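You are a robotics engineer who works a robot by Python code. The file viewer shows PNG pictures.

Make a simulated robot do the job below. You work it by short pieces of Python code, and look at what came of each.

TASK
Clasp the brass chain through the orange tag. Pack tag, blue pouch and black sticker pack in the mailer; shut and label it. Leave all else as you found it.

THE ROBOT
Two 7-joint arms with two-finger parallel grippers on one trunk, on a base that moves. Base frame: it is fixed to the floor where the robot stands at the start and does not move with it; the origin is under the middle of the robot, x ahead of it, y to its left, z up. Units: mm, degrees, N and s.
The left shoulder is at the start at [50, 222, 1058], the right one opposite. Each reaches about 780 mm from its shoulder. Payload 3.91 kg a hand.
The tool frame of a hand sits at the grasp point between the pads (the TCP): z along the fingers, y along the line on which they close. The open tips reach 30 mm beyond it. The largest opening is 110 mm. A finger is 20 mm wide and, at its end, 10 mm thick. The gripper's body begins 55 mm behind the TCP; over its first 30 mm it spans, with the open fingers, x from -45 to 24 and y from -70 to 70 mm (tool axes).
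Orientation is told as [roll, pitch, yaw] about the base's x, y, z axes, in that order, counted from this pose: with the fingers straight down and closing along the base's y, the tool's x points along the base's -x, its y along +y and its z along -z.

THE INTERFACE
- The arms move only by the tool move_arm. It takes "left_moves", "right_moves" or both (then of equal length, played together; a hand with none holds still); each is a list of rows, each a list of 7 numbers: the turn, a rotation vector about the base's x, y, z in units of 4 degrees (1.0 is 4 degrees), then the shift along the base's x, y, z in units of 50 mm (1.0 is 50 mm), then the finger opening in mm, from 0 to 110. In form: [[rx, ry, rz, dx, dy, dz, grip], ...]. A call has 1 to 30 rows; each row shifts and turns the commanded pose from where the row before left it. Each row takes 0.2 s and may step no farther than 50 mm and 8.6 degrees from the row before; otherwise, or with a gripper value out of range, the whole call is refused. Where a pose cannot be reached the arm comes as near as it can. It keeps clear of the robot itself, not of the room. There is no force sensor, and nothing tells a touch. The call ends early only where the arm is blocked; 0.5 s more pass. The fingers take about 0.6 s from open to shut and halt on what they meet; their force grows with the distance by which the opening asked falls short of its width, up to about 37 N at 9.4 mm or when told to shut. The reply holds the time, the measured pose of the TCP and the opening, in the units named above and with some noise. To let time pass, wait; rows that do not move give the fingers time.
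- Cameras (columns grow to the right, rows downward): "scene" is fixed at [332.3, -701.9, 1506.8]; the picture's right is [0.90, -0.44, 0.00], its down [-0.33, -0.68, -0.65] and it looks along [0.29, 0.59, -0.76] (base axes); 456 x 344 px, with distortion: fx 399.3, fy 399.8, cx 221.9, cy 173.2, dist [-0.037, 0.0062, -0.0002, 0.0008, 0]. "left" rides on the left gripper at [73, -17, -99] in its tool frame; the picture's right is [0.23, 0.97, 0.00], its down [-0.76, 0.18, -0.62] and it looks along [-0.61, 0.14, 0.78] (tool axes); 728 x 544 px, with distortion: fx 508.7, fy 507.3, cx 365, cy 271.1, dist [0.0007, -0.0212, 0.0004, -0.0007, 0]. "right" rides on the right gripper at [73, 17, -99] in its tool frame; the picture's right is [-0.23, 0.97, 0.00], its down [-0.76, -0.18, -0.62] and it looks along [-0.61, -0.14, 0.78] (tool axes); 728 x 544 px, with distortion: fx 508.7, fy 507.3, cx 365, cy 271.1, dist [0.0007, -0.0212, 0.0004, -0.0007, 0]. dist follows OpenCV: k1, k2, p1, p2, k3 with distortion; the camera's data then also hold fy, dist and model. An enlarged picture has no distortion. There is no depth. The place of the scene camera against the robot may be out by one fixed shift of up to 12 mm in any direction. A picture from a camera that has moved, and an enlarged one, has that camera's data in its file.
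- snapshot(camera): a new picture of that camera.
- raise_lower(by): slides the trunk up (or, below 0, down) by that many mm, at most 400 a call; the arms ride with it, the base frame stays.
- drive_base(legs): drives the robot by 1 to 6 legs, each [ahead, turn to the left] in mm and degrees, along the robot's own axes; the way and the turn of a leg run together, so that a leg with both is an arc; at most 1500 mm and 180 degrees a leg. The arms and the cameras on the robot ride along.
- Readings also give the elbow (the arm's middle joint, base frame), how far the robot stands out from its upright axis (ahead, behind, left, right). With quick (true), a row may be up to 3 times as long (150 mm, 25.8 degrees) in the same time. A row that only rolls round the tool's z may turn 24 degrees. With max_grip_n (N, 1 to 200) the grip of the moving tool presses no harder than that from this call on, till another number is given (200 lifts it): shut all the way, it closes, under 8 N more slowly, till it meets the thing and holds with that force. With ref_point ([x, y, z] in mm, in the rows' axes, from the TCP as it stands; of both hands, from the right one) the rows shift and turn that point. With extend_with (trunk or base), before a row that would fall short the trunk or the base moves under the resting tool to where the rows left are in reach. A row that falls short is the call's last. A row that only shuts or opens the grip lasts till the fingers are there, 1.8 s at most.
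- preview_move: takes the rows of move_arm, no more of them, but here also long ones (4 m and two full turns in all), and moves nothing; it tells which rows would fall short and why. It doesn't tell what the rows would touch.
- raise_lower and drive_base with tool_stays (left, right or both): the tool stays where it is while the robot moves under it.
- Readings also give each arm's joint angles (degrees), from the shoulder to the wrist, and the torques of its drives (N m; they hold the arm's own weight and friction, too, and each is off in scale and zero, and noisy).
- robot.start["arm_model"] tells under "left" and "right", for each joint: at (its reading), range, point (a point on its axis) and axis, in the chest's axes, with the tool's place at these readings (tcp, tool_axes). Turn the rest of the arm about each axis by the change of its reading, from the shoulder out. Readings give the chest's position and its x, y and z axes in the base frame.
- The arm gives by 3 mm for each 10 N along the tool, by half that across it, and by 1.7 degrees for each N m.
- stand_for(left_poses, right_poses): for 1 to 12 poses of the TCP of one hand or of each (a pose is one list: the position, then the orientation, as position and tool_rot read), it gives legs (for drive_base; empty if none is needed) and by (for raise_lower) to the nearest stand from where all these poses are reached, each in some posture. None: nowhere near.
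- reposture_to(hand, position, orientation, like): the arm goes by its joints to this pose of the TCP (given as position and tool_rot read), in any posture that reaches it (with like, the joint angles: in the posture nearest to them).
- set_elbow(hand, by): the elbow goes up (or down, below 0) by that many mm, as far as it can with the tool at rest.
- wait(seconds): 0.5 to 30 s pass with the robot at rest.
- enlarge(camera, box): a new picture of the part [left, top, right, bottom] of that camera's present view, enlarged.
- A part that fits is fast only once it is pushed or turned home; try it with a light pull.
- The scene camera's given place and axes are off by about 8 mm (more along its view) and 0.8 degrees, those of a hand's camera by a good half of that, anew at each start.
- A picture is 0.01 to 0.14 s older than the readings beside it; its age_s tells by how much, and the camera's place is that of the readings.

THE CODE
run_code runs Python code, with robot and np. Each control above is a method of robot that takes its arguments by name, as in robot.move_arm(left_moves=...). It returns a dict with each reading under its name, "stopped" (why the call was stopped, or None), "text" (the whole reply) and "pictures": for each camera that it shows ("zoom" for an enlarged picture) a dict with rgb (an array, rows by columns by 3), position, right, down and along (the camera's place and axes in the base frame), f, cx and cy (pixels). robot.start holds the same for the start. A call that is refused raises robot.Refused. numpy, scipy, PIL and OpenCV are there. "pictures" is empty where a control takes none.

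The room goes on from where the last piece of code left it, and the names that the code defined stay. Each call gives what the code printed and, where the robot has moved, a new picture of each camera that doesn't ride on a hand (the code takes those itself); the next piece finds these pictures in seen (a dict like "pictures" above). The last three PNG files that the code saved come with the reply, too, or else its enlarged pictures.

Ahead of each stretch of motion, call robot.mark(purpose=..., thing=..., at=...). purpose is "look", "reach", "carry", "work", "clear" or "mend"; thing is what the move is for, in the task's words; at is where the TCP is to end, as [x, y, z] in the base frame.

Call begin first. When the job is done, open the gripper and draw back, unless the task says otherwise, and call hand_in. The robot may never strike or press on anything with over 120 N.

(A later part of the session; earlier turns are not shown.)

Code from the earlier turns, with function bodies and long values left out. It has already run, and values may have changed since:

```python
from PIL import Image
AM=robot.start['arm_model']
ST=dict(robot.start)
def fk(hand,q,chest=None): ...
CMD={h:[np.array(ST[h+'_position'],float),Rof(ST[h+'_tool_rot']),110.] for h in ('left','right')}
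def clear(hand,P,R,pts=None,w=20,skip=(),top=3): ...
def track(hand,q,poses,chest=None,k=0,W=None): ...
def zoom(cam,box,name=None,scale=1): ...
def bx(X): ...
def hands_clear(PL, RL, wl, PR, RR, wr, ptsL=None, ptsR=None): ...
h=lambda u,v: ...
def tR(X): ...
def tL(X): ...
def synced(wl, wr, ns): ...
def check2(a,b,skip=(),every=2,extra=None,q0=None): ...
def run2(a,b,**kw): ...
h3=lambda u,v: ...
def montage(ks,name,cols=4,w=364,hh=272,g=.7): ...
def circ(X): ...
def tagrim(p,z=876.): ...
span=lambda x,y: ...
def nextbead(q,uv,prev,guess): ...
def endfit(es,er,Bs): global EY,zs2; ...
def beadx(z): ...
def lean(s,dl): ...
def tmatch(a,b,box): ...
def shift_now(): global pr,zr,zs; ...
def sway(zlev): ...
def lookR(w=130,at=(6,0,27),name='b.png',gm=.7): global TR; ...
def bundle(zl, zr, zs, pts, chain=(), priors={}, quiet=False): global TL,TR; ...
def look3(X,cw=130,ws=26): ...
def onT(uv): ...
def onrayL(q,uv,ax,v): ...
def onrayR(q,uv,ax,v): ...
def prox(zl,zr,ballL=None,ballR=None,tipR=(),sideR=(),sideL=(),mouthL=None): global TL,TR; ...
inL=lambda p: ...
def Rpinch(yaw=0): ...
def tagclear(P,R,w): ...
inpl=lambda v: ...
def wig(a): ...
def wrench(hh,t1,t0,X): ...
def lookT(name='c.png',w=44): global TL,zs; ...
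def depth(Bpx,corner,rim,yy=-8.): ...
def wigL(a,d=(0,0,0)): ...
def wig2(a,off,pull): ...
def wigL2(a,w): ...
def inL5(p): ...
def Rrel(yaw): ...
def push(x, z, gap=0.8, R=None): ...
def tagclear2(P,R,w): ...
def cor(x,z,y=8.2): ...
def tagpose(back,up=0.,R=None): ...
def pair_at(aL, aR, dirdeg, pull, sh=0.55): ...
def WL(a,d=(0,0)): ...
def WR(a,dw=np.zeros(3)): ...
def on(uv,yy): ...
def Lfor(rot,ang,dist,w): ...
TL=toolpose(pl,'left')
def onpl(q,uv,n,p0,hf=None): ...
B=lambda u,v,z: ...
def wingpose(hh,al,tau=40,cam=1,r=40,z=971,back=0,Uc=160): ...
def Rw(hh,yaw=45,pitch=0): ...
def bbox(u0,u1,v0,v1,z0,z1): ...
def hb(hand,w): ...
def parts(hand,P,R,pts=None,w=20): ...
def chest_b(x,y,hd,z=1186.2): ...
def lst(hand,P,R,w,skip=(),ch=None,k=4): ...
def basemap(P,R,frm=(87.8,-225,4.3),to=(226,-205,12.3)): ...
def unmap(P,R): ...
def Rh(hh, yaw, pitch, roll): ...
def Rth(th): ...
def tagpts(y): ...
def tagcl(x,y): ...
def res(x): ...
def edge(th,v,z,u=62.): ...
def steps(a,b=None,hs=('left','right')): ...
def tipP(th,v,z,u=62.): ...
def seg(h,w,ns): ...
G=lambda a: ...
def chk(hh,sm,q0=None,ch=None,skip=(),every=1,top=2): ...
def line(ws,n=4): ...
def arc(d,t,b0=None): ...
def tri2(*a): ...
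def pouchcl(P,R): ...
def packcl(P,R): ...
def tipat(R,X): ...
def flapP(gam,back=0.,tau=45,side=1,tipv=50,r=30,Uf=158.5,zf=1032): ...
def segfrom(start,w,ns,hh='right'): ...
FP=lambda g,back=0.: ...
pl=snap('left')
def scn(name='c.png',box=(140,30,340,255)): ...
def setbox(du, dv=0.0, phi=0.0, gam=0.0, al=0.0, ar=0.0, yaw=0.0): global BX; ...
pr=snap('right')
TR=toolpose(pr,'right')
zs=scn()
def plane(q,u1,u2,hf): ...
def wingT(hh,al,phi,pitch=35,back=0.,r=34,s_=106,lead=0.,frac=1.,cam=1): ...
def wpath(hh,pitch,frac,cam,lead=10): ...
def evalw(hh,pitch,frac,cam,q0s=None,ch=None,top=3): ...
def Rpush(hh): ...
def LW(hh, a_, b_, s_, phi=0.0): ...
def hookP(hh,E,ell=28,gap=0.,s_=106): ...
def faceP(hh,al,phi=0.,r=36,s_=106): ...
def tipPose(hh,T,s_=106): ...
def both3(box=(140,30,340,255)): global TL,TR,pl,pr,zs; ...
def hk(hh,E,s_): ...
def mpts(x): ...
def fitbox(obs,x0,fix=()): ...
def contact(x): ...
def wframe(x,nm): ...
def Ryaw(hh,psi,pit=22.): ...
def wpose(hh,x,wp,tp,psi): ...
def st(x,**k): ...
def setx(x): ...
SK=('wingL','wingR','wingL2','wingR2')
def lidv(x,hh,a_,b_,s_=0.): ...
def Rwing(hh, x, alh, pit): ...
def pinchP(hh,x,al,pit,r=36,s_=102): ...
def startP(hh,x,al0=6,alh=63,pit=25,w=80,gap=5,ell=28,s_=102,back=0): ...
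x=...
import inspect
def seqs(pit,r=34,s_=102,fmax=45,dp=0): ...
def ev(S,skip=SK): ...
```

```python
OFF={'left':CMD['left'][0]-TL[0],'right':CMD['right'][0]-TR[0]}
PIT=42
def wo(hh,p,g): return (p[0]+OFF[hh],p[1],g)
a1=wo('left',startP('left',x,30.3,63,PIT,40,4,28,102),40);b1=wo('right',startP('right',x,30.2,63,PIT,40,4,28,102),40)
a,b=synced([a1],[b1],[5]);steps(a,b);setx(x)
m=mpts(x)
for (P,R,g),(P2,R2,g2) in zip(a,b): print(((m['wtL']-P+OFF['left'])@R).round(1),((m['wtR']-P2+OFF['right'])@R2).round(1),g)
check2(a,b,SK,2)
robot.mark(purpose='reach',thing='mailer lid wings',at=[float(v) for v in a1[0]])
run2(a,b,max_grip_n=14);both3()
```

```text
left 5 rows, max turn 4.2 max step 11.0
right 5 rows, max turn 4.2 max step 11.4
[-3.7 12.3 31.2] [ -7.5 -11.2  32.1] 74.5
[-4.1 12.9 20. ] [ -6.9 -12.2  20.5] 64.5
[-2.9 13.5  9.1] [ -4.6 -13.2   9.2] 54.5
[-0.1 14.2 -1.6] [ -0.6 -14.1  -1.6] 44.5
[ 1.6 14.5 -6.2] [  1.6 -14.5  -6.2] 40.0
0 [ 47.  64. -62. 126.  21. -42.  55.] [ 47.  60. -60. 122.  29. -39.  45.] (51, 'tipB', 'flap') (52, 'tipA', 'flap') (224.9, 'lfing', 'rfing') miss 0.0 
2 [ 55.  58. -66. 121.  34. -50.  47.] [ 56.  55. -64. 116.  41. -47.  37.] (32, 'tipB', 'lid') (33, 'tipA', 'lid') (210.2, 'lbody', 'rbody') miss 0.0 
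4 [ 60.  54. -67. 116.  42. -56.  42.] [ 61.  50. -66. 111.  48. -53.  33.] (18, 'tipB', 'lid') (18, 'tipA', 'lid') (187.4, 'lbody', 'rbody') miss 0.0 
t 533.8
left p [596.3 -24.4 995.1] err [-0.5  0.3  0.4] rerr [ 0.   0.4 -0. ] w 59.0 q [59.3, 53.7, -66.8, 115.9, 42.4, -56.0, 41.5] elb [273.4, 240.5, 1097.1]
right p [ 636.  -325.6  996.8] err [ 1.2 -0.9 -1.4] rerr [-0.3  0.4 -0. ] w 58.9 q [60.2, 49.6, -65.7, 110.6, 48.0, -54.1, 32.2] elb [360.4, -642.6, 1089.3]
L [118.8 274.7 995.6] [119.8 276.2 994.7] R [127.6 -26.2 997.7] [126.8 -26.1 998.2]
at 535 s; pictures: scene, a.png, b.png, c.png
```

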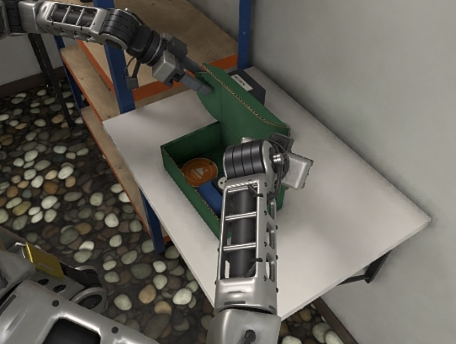

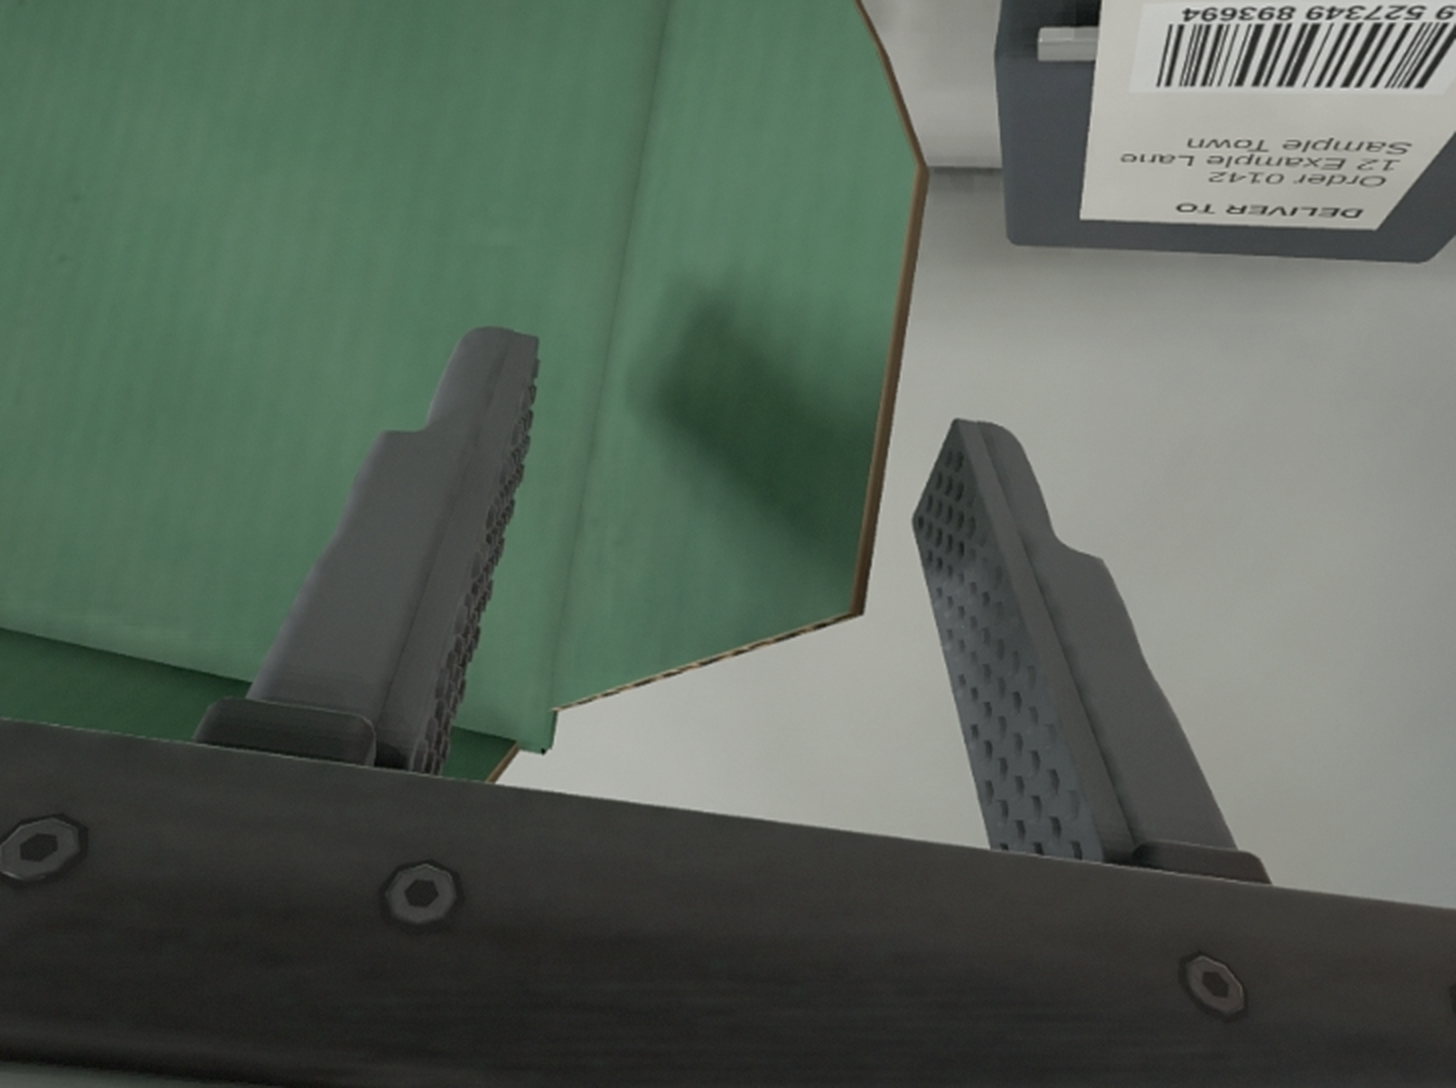

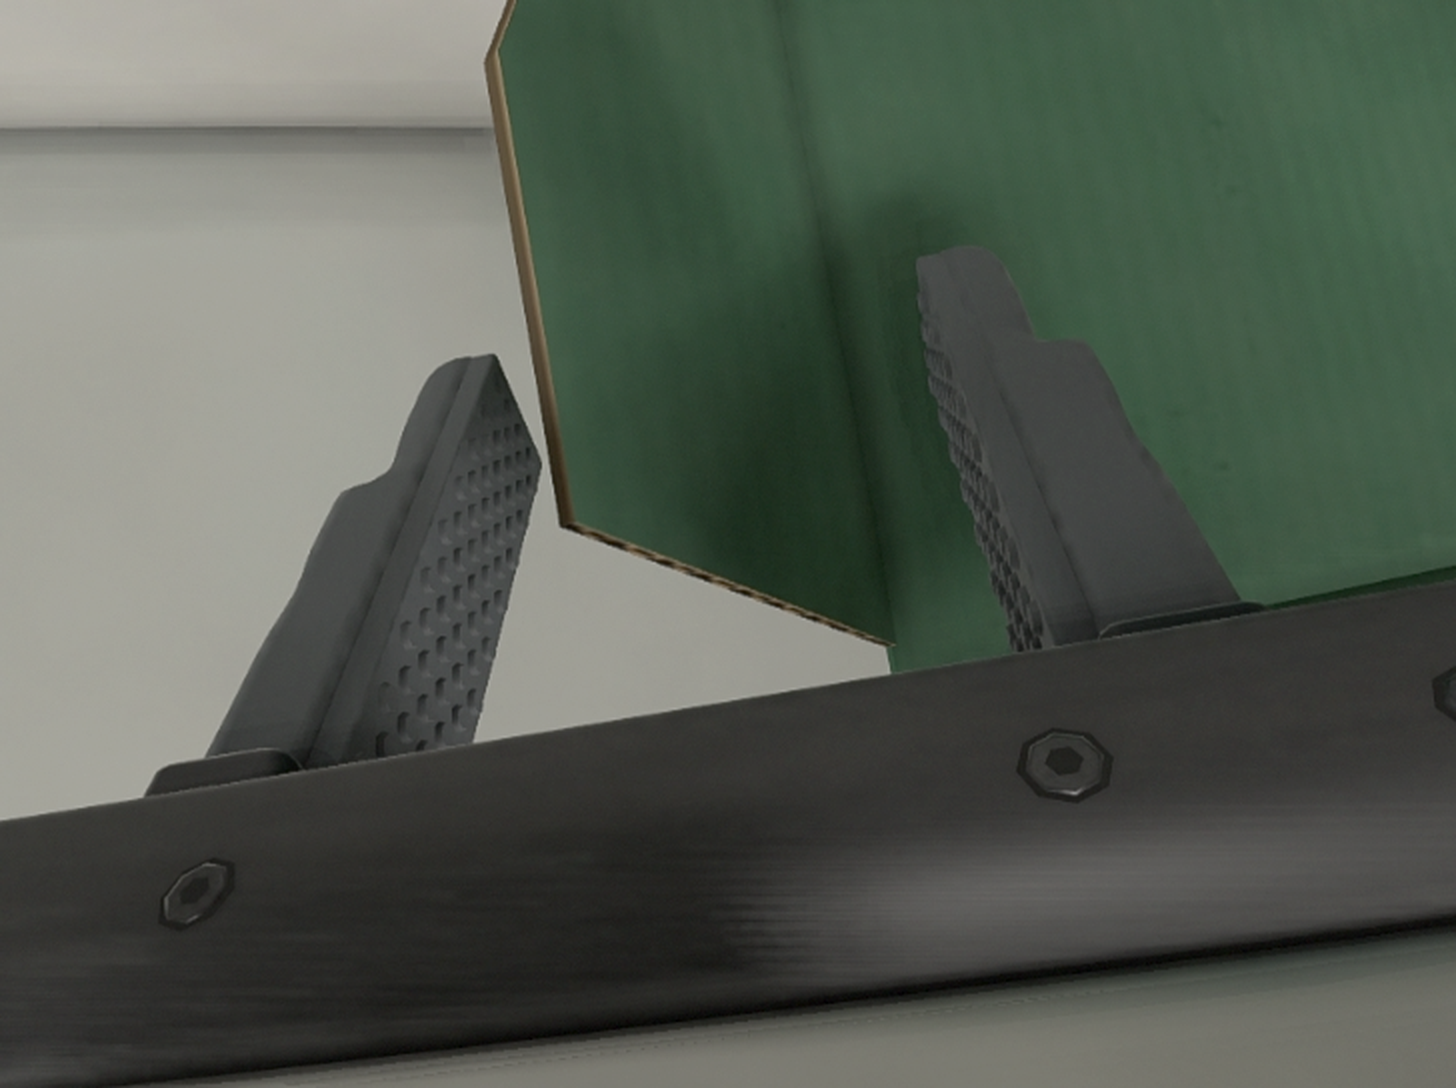

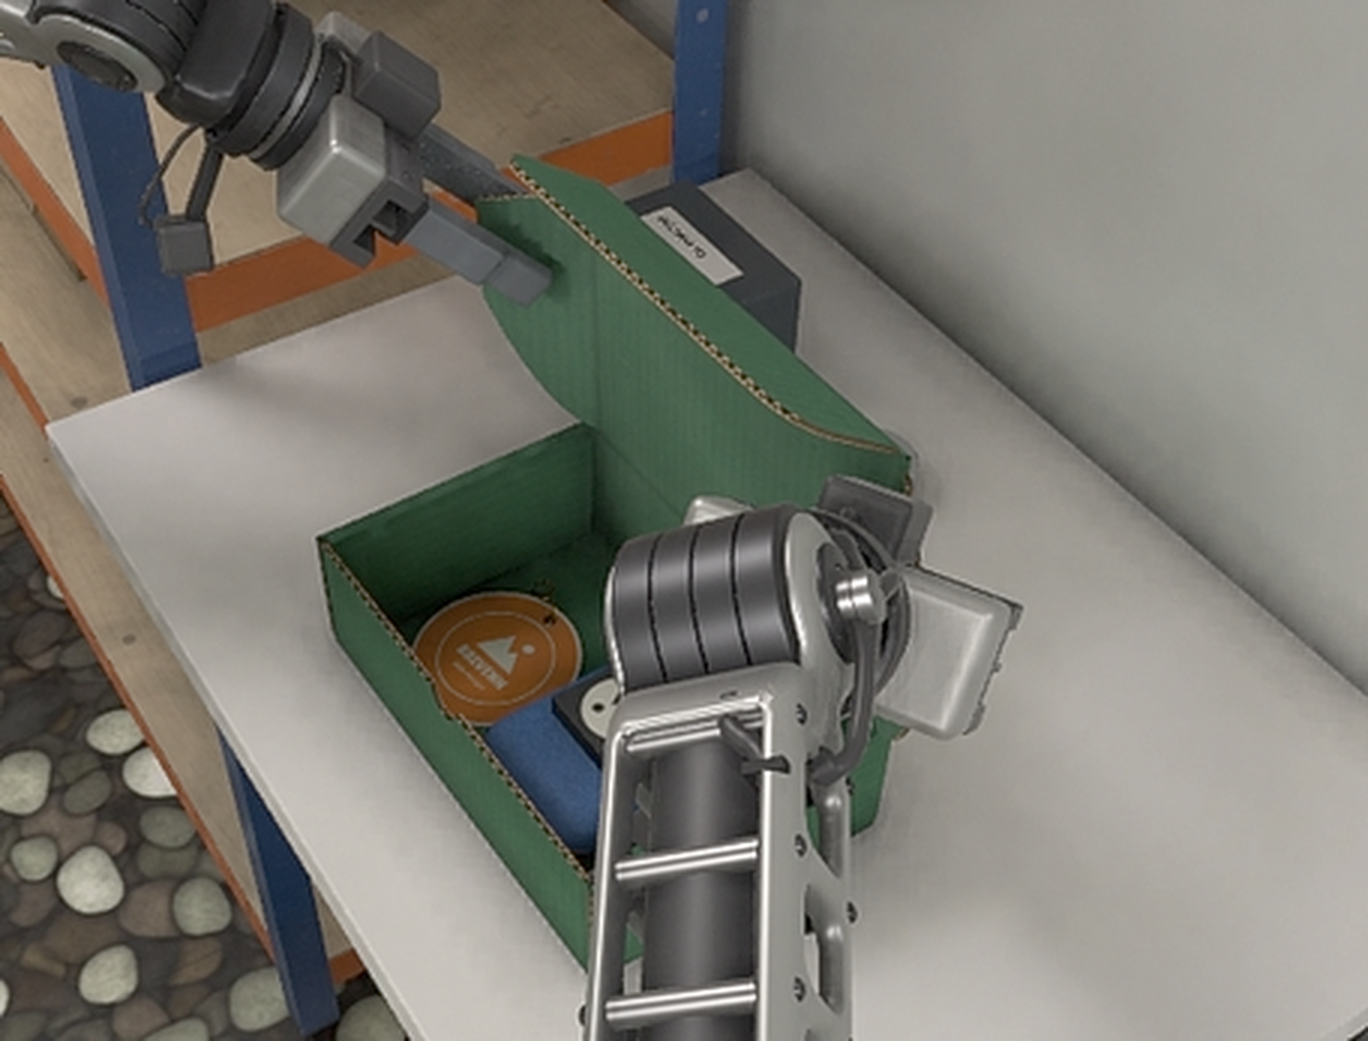

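```python
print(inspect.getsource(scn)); 
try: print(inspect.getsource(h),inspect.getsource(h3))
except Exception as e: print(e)
x1=fitbox([(pl,h,dict(wtL=(860,613),wlL=(922,170),ctL=(555,711),fL=(517,745))),(pr,h,dict(wtR=(566,524),wlR=(492,60),ctR=(890,644))),(zs,h3,dict(FL=(320,539),BL=(592,424),wtL=(478,201),wlL=(485,289)))],x,fix=(4,))
m=mpts(x1);print(tL(m['wtL']).round(1),tR(m['wtR']).round(1))
print(robot.wait.__doc__ if False else '')
```

```text
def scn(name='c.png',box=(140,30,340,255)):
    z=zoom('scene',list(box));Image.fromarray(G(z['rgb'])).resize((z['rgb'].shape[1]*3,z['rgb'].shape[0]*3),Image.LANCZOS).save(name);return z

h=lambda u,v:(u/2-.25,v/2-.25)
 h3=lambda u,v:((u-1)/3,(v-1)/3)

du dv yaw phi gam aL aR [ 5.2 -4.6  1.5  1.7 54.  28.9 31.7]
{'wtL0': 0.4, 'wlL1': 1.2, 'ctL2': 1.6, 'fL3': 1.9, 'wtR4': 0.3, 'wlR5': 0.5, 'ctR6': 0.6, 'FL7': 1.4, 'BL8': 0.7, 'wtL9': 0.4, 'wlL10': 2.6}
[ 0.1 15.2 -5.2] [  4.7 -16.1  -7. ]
at 535 s; pictures: none, as the robot has not moved
```

```python
x=(x+x1)/2
OFF={'left':(OFF['left']+CMD['left'][0]-TL[0])/2,'right':(OFF['right']+CMD['right'][0]-TR[0])/2}
def foldP(hh,a_,w):
    R=Rwing(hh,x,63,PIT);C,F=wframe(st(x,al=63),hh[0].upper());d=np.radians(63-a_)
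    tip=C+F@np.array([64*np.cos(d)-28,102,64*np.sin(d)+1.5-w/2])
    return (tip-R[:,2]*30+OFF[hh],R,float(w))
AW=[(28,48),(33,37),(39,29),(45,23),(51,17),(57,12),(61,8)]
a=[foldP('left',*p) for p in AW];b=[foldP('right',*p) for p in AW];steps(a,b)
print([bx(p[0]).round(1) for p in a])
robot.mark(purpose='work',thing='mailer lid wings',at=[float(v) for v in a[-1][0]])
run2(a,b,max_grip_n=200)
if not ST['stopped']:
    a=[wo('left',pinchP('left',x,63,PIT,36,102),0)]*2;b=[wo('right',pinchP('right',x,63,PIT,36,102),0)]*2;steps(a,b)
    run2(a,b,max_grip_n=24)
both3()
```

```text
left 7 rows, max turn 0.1 max step 6.5
right 7 rows, max turn 0.1 max step 4.6
[array([118.9, 269.8, 994.9]), array([116.5, 271.8, 994.9]), array([112.9, 271.3, 994.8]), array([109.4, 269.4, 994.7]), array([106.3, 267. , 994.6]), array([103.6, 263.8, 994.5]), array([102.3, 261.7, 994.4])]
t 536.4
left p [580.7 -39.6 996.6] err [-0.2  1.3  2.2] rerr [0.  0.1 0.1] w 8.7 q [58.1, 52.9, -66.7, 119.9, 38.7, -59.0, 45.5] elb [273.8, 236.2, 1094.0]
right p [ 617.4 -315.7  995.4] err [ 2.3 -0.4 -1.4] rerr [-0.2 -0.3 -0.1] w 7.8 q [59.1, 50.2, -66.8, 115.1, 43.6, -55.0, 37.0] elb [357.1, -645.8, 1089.9]
left 2 rows, max turn 0.0 max step 0.3
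right 2 rows, max turn 0.0 max step 0.3
t 537.6
left p [580.4 -41.9 995.1] err [-0.5 -1.3  0.7] rerr [-0.2 -0.2 -0.7] w 2.2 q [58.0, 52.8, -66.8, 119.8, 38.8, -58.5, 45.1] elb [273.8, 236.2, 1094.0]
right p [ 614.5 -315.9  995.8] err [-0.7 -0.4 -1. ] rerr [-0.   0.   0.7] w 2.5 q [59.2, 50.3, -66.8, 114.9, 44.4, -54.7, 36.3] elb [357.1, -645.8, 1089.9]
L [103.2 258.9 995.6] [102.3 261.9 994.4] R [109.7 -15.4 995.2] [108.2 -15.  996.8]
at 538 s; pictures: scene, a.png, b.png, c.png
```

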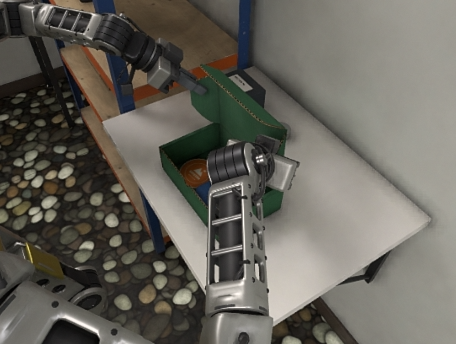

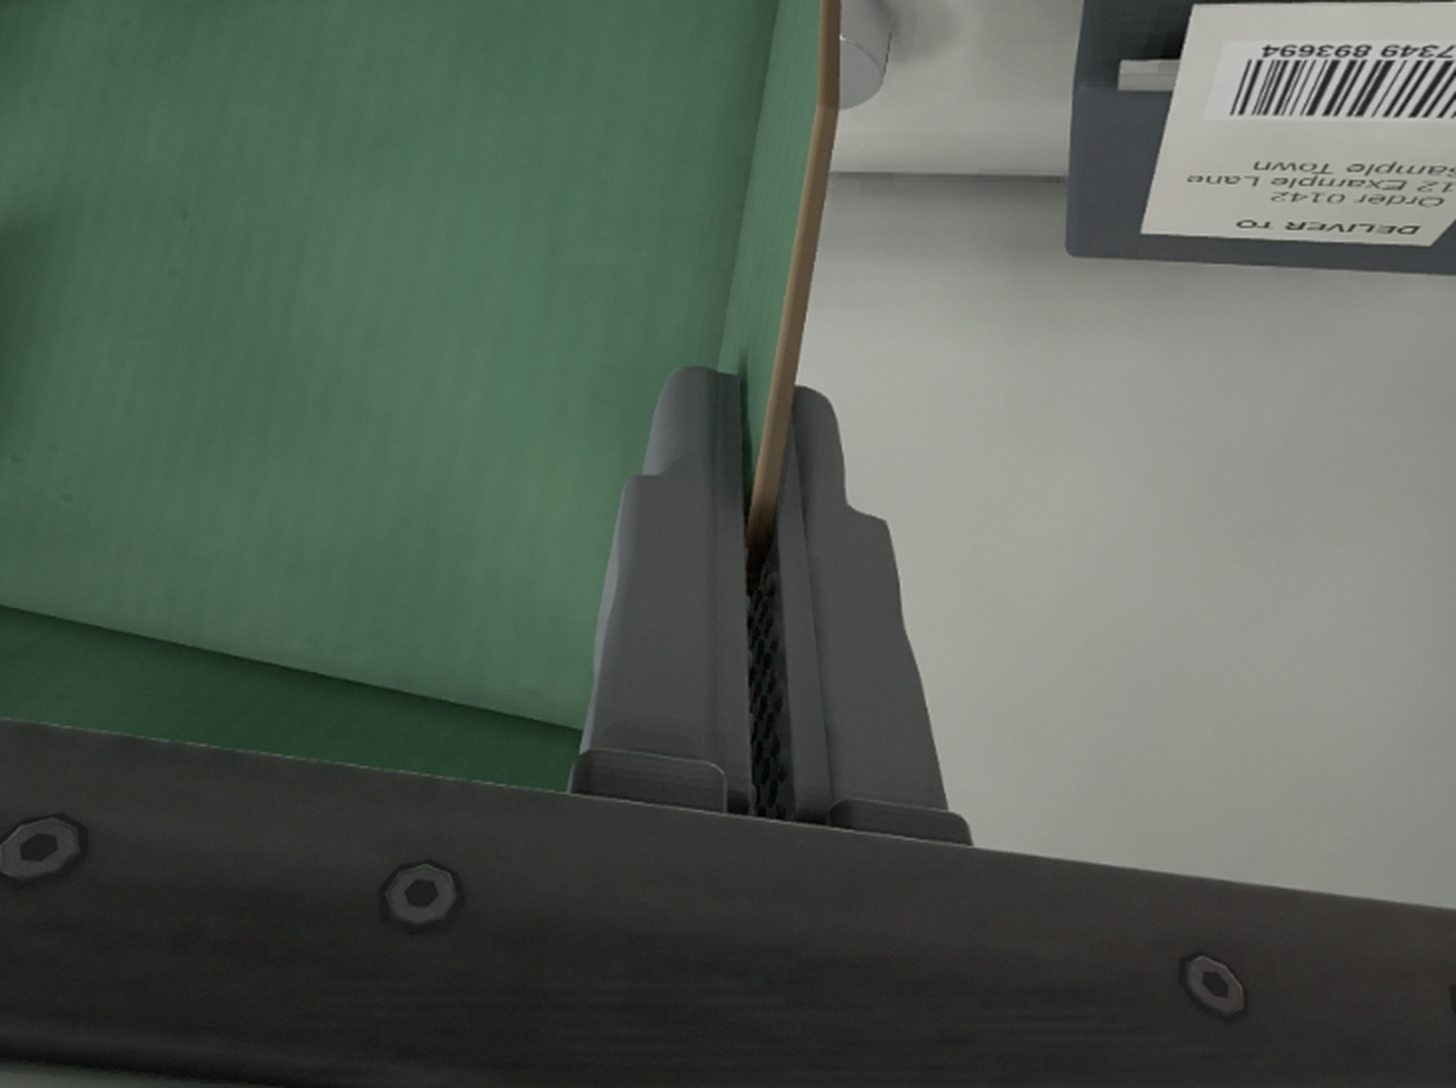

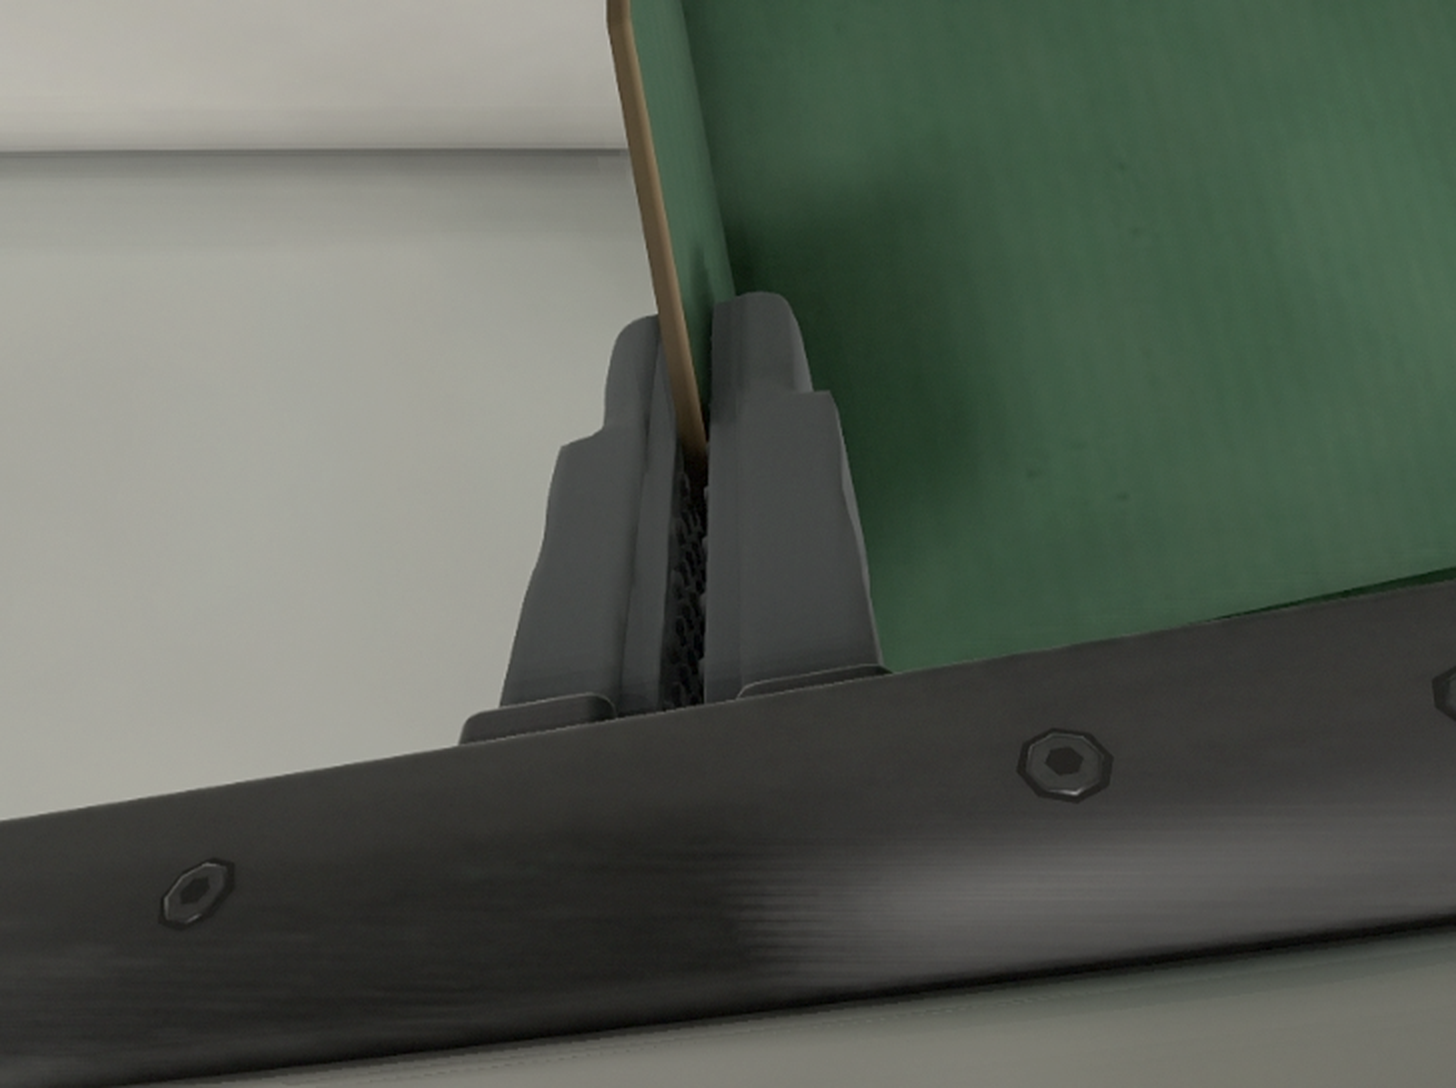

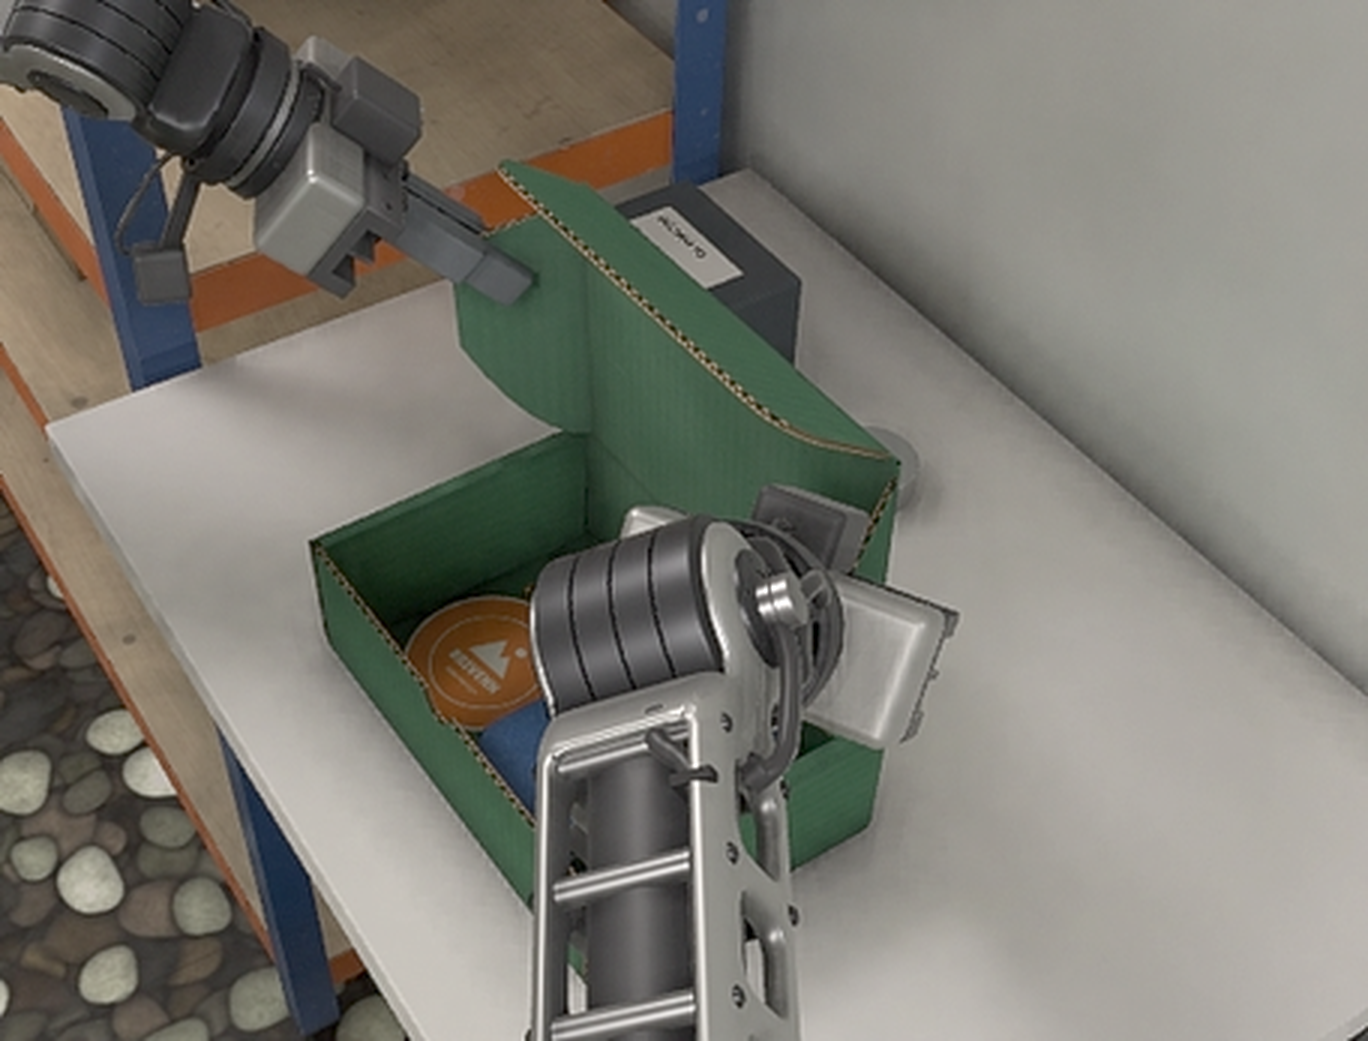

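```python
x2=fitbox([(pl,h,dict(wlL=(826,105))),(pr,h,dict(wlR=(618,22))),(zs,h3,dict(FL=(313,543),BL=(583,433),BRb=(868,829),wlL=(461,346),ftL=(501,168),fR=(899,463),FLb=(325,639)))],st(x,al=62),fix=(5,6))
contact(x2)
for hh,T,q,uv in (('left',TL,pl,(826,105)),('right',TR,pr,(618,22))):
    X=onpl(q,uv,T[1][:,1],T[0],h);print(hh,((X-T[0])@T[1]).round(1),((mpts(x2)['wl'+hh[0].upper()]-T[0])@T[1]).round(1),((mpts(st(x,al=63))['wl'+hh[0].upper()]-T[0])@T[1]).round(1))
    C,F=wframe(x2,hh[0].upper());print('tip',((T[0]+T[1][:,2]*30-C)@F).round(1),'y axis',(T[1][:,1]@F).round(3))
```

```text
du dv yaw phi gam aL aR [ 2.  -4.1  1.7  2.2 51.  62.6 61.9]
{'wlL0': 0.5, 'wlR1': 0.5, 'FL2': 1.2, 'BL3': 4.5, 'BRb4': 0.9, 'wlL5': 0.9, 'ftL6': 1.6, 'fR7': 1.8, 'FLb8': 4.0}
left tip r 35.9 s 95.0 off 0.5
left mid r 58.2 s 115.0 off 0.8
right tip r 38.2 s 94.6 off 0.7
right mid r 60.5 s 114.7 off 0.5
left [47.3 -0.  31.2] [47.9 -0.5 26.8] [44.8  1.3 29.6]
tip [ 29.3 102.2   0.5] y axis [-0. -0.  1.]
right [46.4 -0.  28.8] [46.   0.2 28.3] [43.3 -0.2 30.6]
tip [ 31.6 101.8   0.8] y axis [-0.  0. -1.]
at 538 s; pictures: none, as the robot has not moved
```

```python
x=st(x2,al=63)
def wfr(y,nm):
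    C,F=wframe(y,nm)
    if np.linalg.det(F)<0: F=F*np.array([1,1,-1])
    return C,F
REL={}
for hh in('left','right'):
    C,F=wfr(x,hh[0].upper());REL[hh]=((CMD[hh][0]-C)@F,F.T@CMD[hh][1])
def held(hh,y,g=0):
    C,F=wfr(y,hh[0].upper());return (C+F@REL[hh][0],F@REL[hh][1],g)
def ease(n):
    w=np.ones(n);w[0]=.6;w[-1]=.55;return np.cumsum(w)/w.sum()
ys=[st(x,al=63+32*t,phi=x[3]+(14-x[3])*t*t) for t in ease(6)]
a=[held('left',y) for y in ys];b=[held('right',y) for y in ys];steps(a,b)
ev([(y,p,q) for y,p,q in zip(ys,a,b)][1::2]);print(hands_clear(*a[-1],*b[-1]))
robot.mark(purpose='work',thing='mailer lid wings',at=[float(v) for v in a[-1][0]])
run2(a,b);xc=ys[-1];both3()
```

```text
left 6 rows, max turn 7.2 max step 10.7
right 6 rows, max turn 7.2 max step 10.7
phi 3 al 73 [ 56.  48. -67. 123.  27. -70.  58.] [ 57.  46. -66. 119.  31. -65.  52.] [(10, 'back', 'flap'), (23, 'tipB', 'lid')] [(13, 'back', 'flap')] miss 0.0 0.0
phi 8 al 85 [ 52.  41. -69. 125.  11. -84.  72.] [ 53.  40. -68. 122.  13. -78.  67.] [(8, 'back', 'flap'), (23, 'tipB', 'lid')] [(10, 'back', 'flap')] miss 0.0 0.0
phi 14 al 95 [ 49.  34. -73. 124.  -4. -94.  81.] [ 48.  34. -71. 123.  -2. -87.  76.] [(6, 'back', 'flap'), (21, 'body', 'flap')] [(9, 'back', 'flap')] miss 0.0 0.0
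[(65.9, 'lbody', 'rbody'), (65.9, 'rbody', 'lbody'), (73.6, 'lbody', 'rhouse')]
t 539.4
left p [552.3 -73.8 981.6] err [-1.9 -0.7  1.9] rerr [-0.1 -0.1 -0.8] w 2.3 q [49.7, 34.9, -73.1, 124.6, -3.1, -93.3, 81.0] elb [308.2, 168.8, 1025.3]
right p [ 583.  -289.7  981. ] err [ 1.3  0.4 -0.8] rerr [-0.1  0.   0.4] w 2.5 q [49.1, 34.6, -71.1, 122.7, -1.5, -86.8, 76.5] elb [367.7, -580.8, 1024.6]
L [ 73.  231.5 982. ] [ 72.5 232.4 979.7] R [ 79.1  13.8 980.7] [ 77.5  13.7 981.8]
at 539 s; pictures: scene, a.png, b.png, c.png
```

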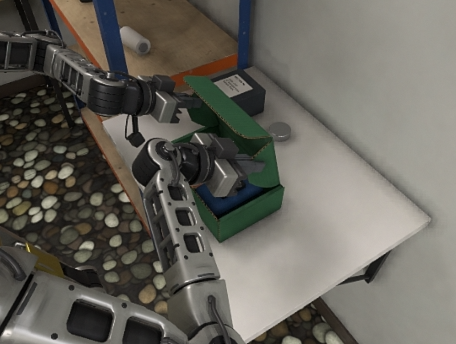

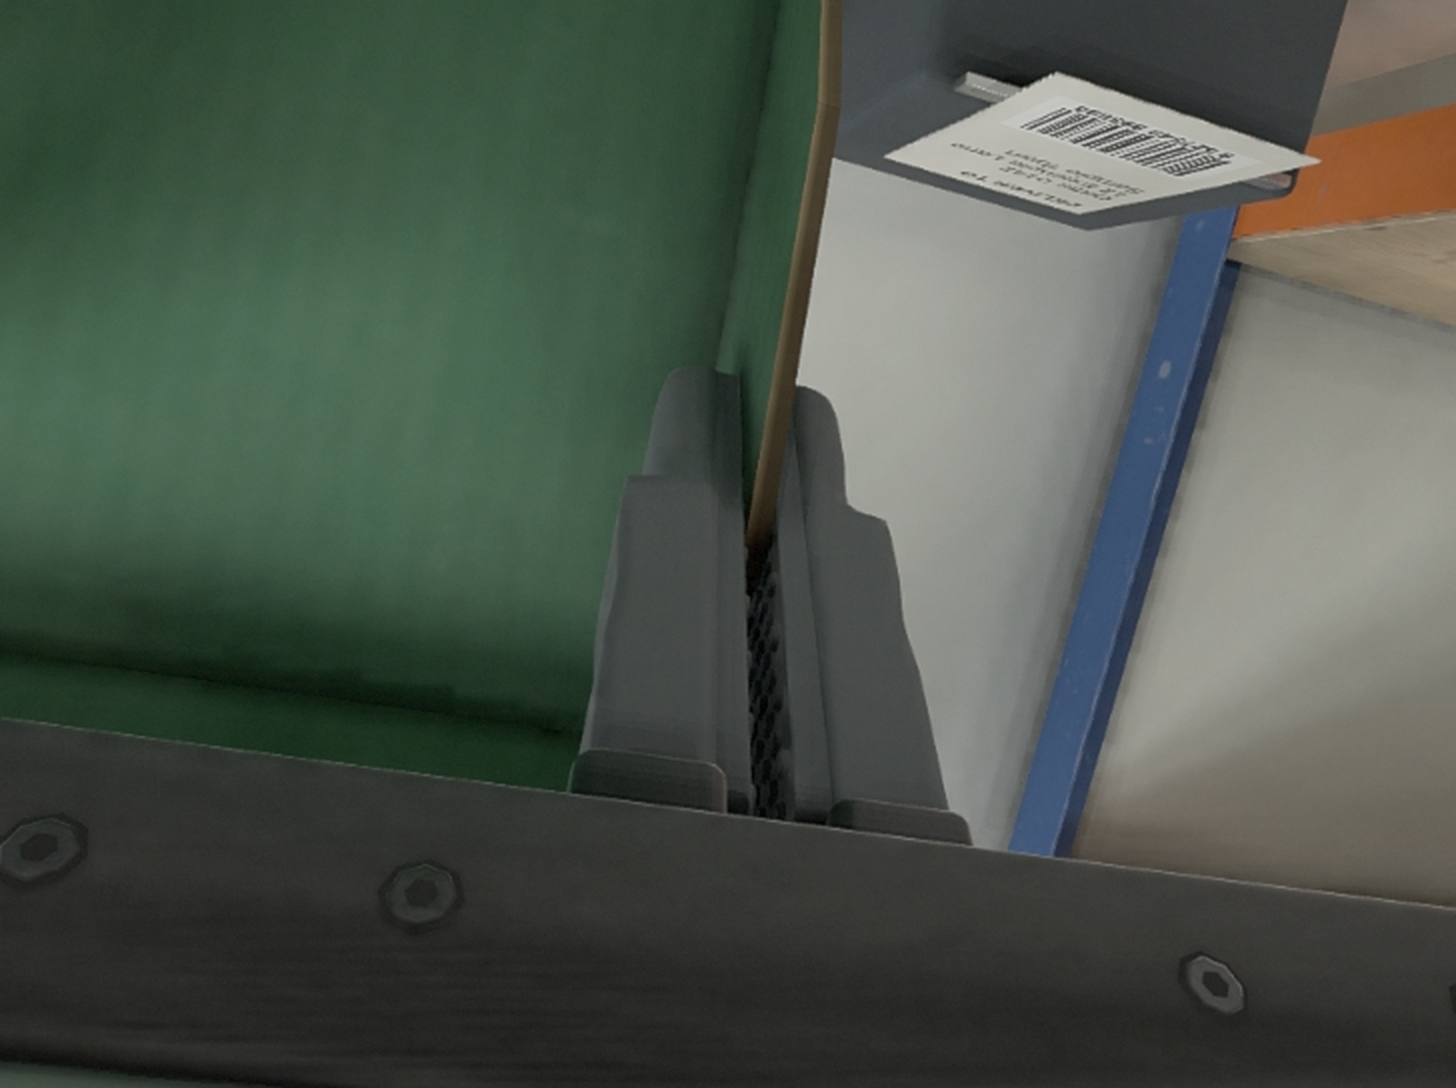

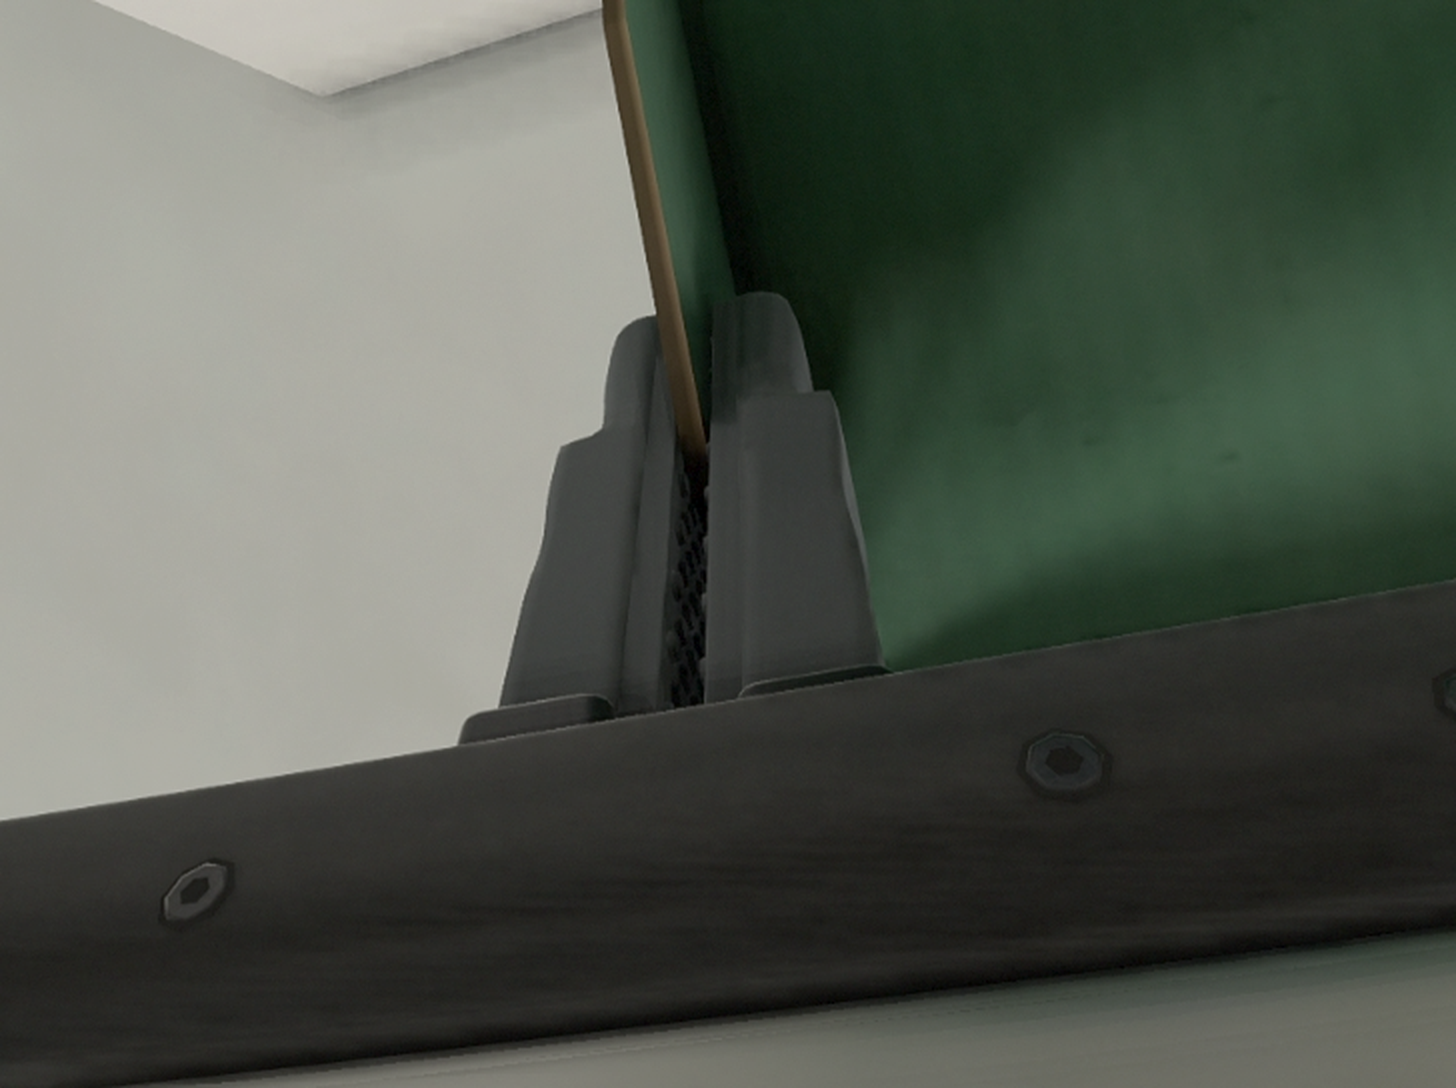

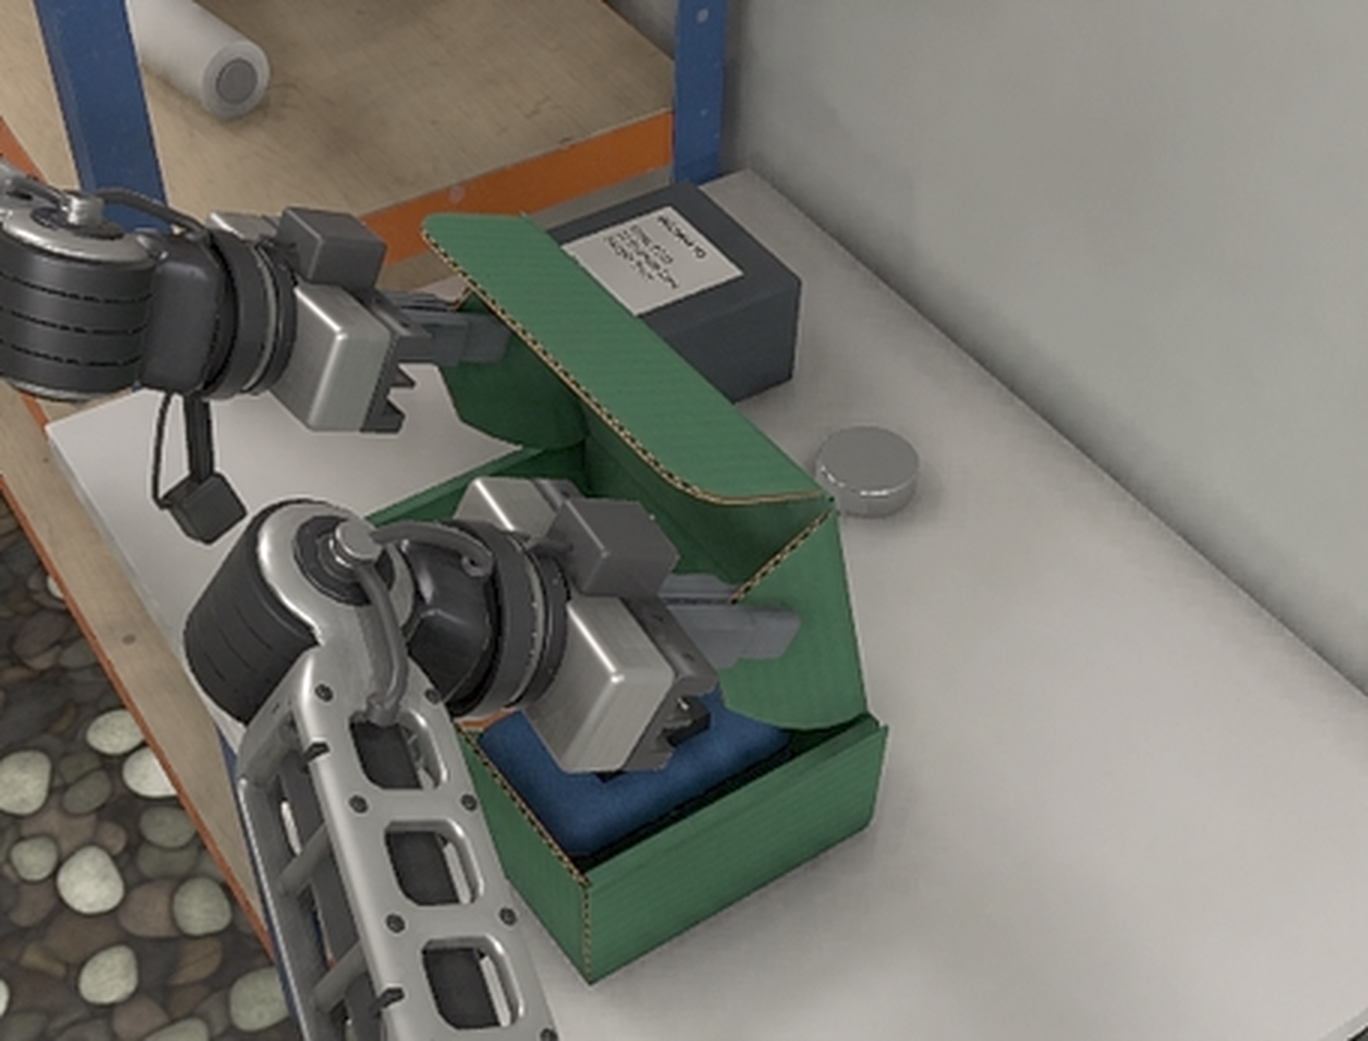

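```python
pl_lab3=pl;zs_lab3=zs
x3=fitbox([(pl,h,dict(wlL=(828,105))),(pr,h,dict(wlR=(614,22))),(zs,h3,dict(FRb=(590,984),FR=(586,883),BR=(887,728),BRb=(868,829),fR=(826,497),wlR=(726,705),fL=(524,215),wlL=(460,415)))],xc)
m=mpts(x3);print(np.linalg.norm(m['wlL']-m['wlR']), np.linalg.norm(TL[0]-TR[0]))
for hh,T in (('left',TL),('right',TR)):
    C,F=wframe(x3,hh[0].upper());print('tip',((T[0]+T[1][:,2]*30-C)@F).round(1),'y axis',(T[1][:,1]@F).round(3))
z=zoom('scene',[235,160,295,205]);Image.fromarray(G(z['rgb'])).resize((z['rgb'].shape[1]*2,z['rgb'].shape[0]*2),Image.LANCZOS).save('a.png')
```

```text
du dv yaw phi gam aL aR [ 4.2 -2.2  1.8 14.4 51.  93.5 93.2]
{'wlL0': 1.6, 'wlR1': 0.9, 'FRb2': 1.2, 'FR3': 2.2, 'BR4': 1.6, 'BRb5': 2.1, 'fR6': 1.1, 'wlR7': 1.1, 'fL8': 1.7, 'wlL9': 2.1}
216.5882392986908 217.7374549844936
tip [ 31.8 103.8  -0.9] y axis [ 0. -0.  1.]
tip [ 32.7 102.8   1.4] y axis [-0.  0. -1.]
at 539 s; pictures: a.png
```

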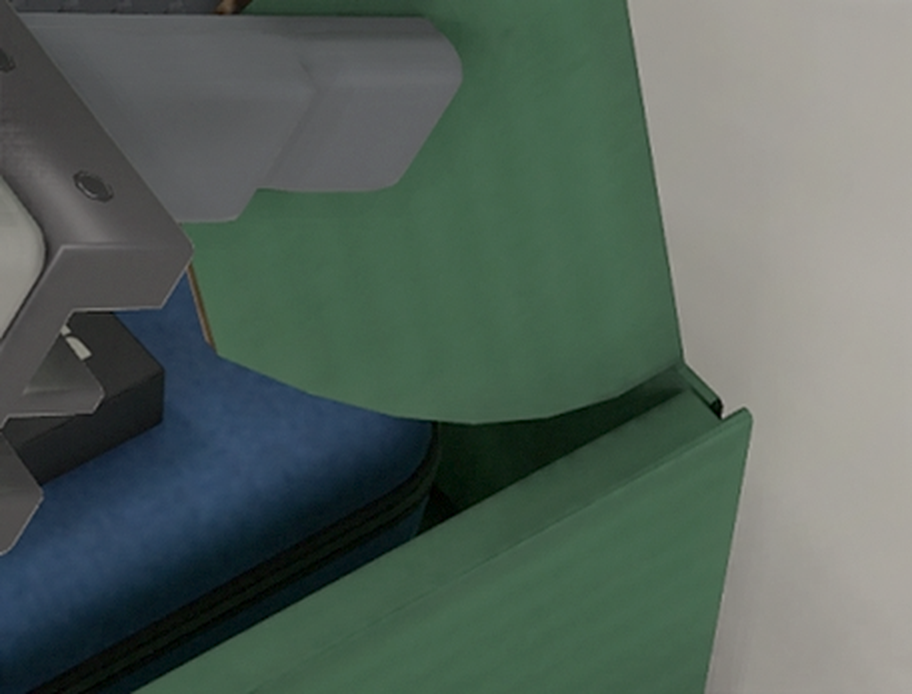

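```python
ys=[st(x,al=95-3.5*max(0,(t-.7)/.3),phi=14+31*t) for t in ease(6)]
a=[held('left',y) for y in ys];b=[held('right',y) for y in ys];steps(a,b)
ev([(y,p,q) for y,p,q in zip(ys,a,b)][1::2],SK+('flap','lid'))
print(bx(a[-1][0]+a[-1][1]@[80,-19,-108]).round(),bx(b[-1][0]+b[-1][1]@[80,19,-108]).round())
robot.mark(purpose='work',thing='mailer lid',at=[float(v) for v in a[-1][0]])
run2(a,b);xc=ys[-1];both3()
```

```text
left 6 rows, max turn 6.4 max step 14.1
right 6 rows, max turn 6.4 max step 14.5
phi 24 al 95 [ 45.  35. -80. 125. -21. -92.  87.] [ 44.  36. -77. 124. -19. -84.  84.] [(55, 'cam', 'front'), (59, 'cam', 'sideL')] [(57, 'cam', 'front')] miss 0.0 0.0
phi 36 al 95 [ 40.  35. -88. 120. -41. -91.  96.] [ 38.  37. -83. 120. -42. -82.  94.] [(47, 'cam', 'front'), (51, 'body', 'front')] [(49, 'cam', 'front')] miss 0.0 0.0
phi 45 al 92 [ 38.  36. -94. 114. -56. -89. 103.] [ 35.  38. -88. 113. -58. -79. 103.] [(16, 'cam', 'table'), (28, 'body', 'front')] [(17, 'cam', 'table')] miss 0.0 0.0
[-73. 209. 839.] [-70.  29. 840.]
t 540.9
left p [513.3 -76.2 924.3] err [ 1.4 -0.7  1.5] rerr [ 0.1 -0.1 -0.7] w 2.3 q [38.1, 36.1, -93.3, 113.8, -55.9, -88.5, 102.7] elb [265.7, 169.3, 990.6]
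right p [ 540.1 -298.7  923.5] err [ 0.8  0.5 -0.2] rerr [-0.1 -0.   0.1] w 2.5 q [34.7, 37.5, -87.9, 113.0, -58.1, -78.7, 102.7] elb [314.4, -600.2, 984.1]
L [ 30.9 232.4 924.8] [ 30.1 234.4 922.8] R [ 35.1   9.3 922.3] [ 34.3   9.  923.7]
at 541 s; pictures: scene, a.png, b.png, c.png
```

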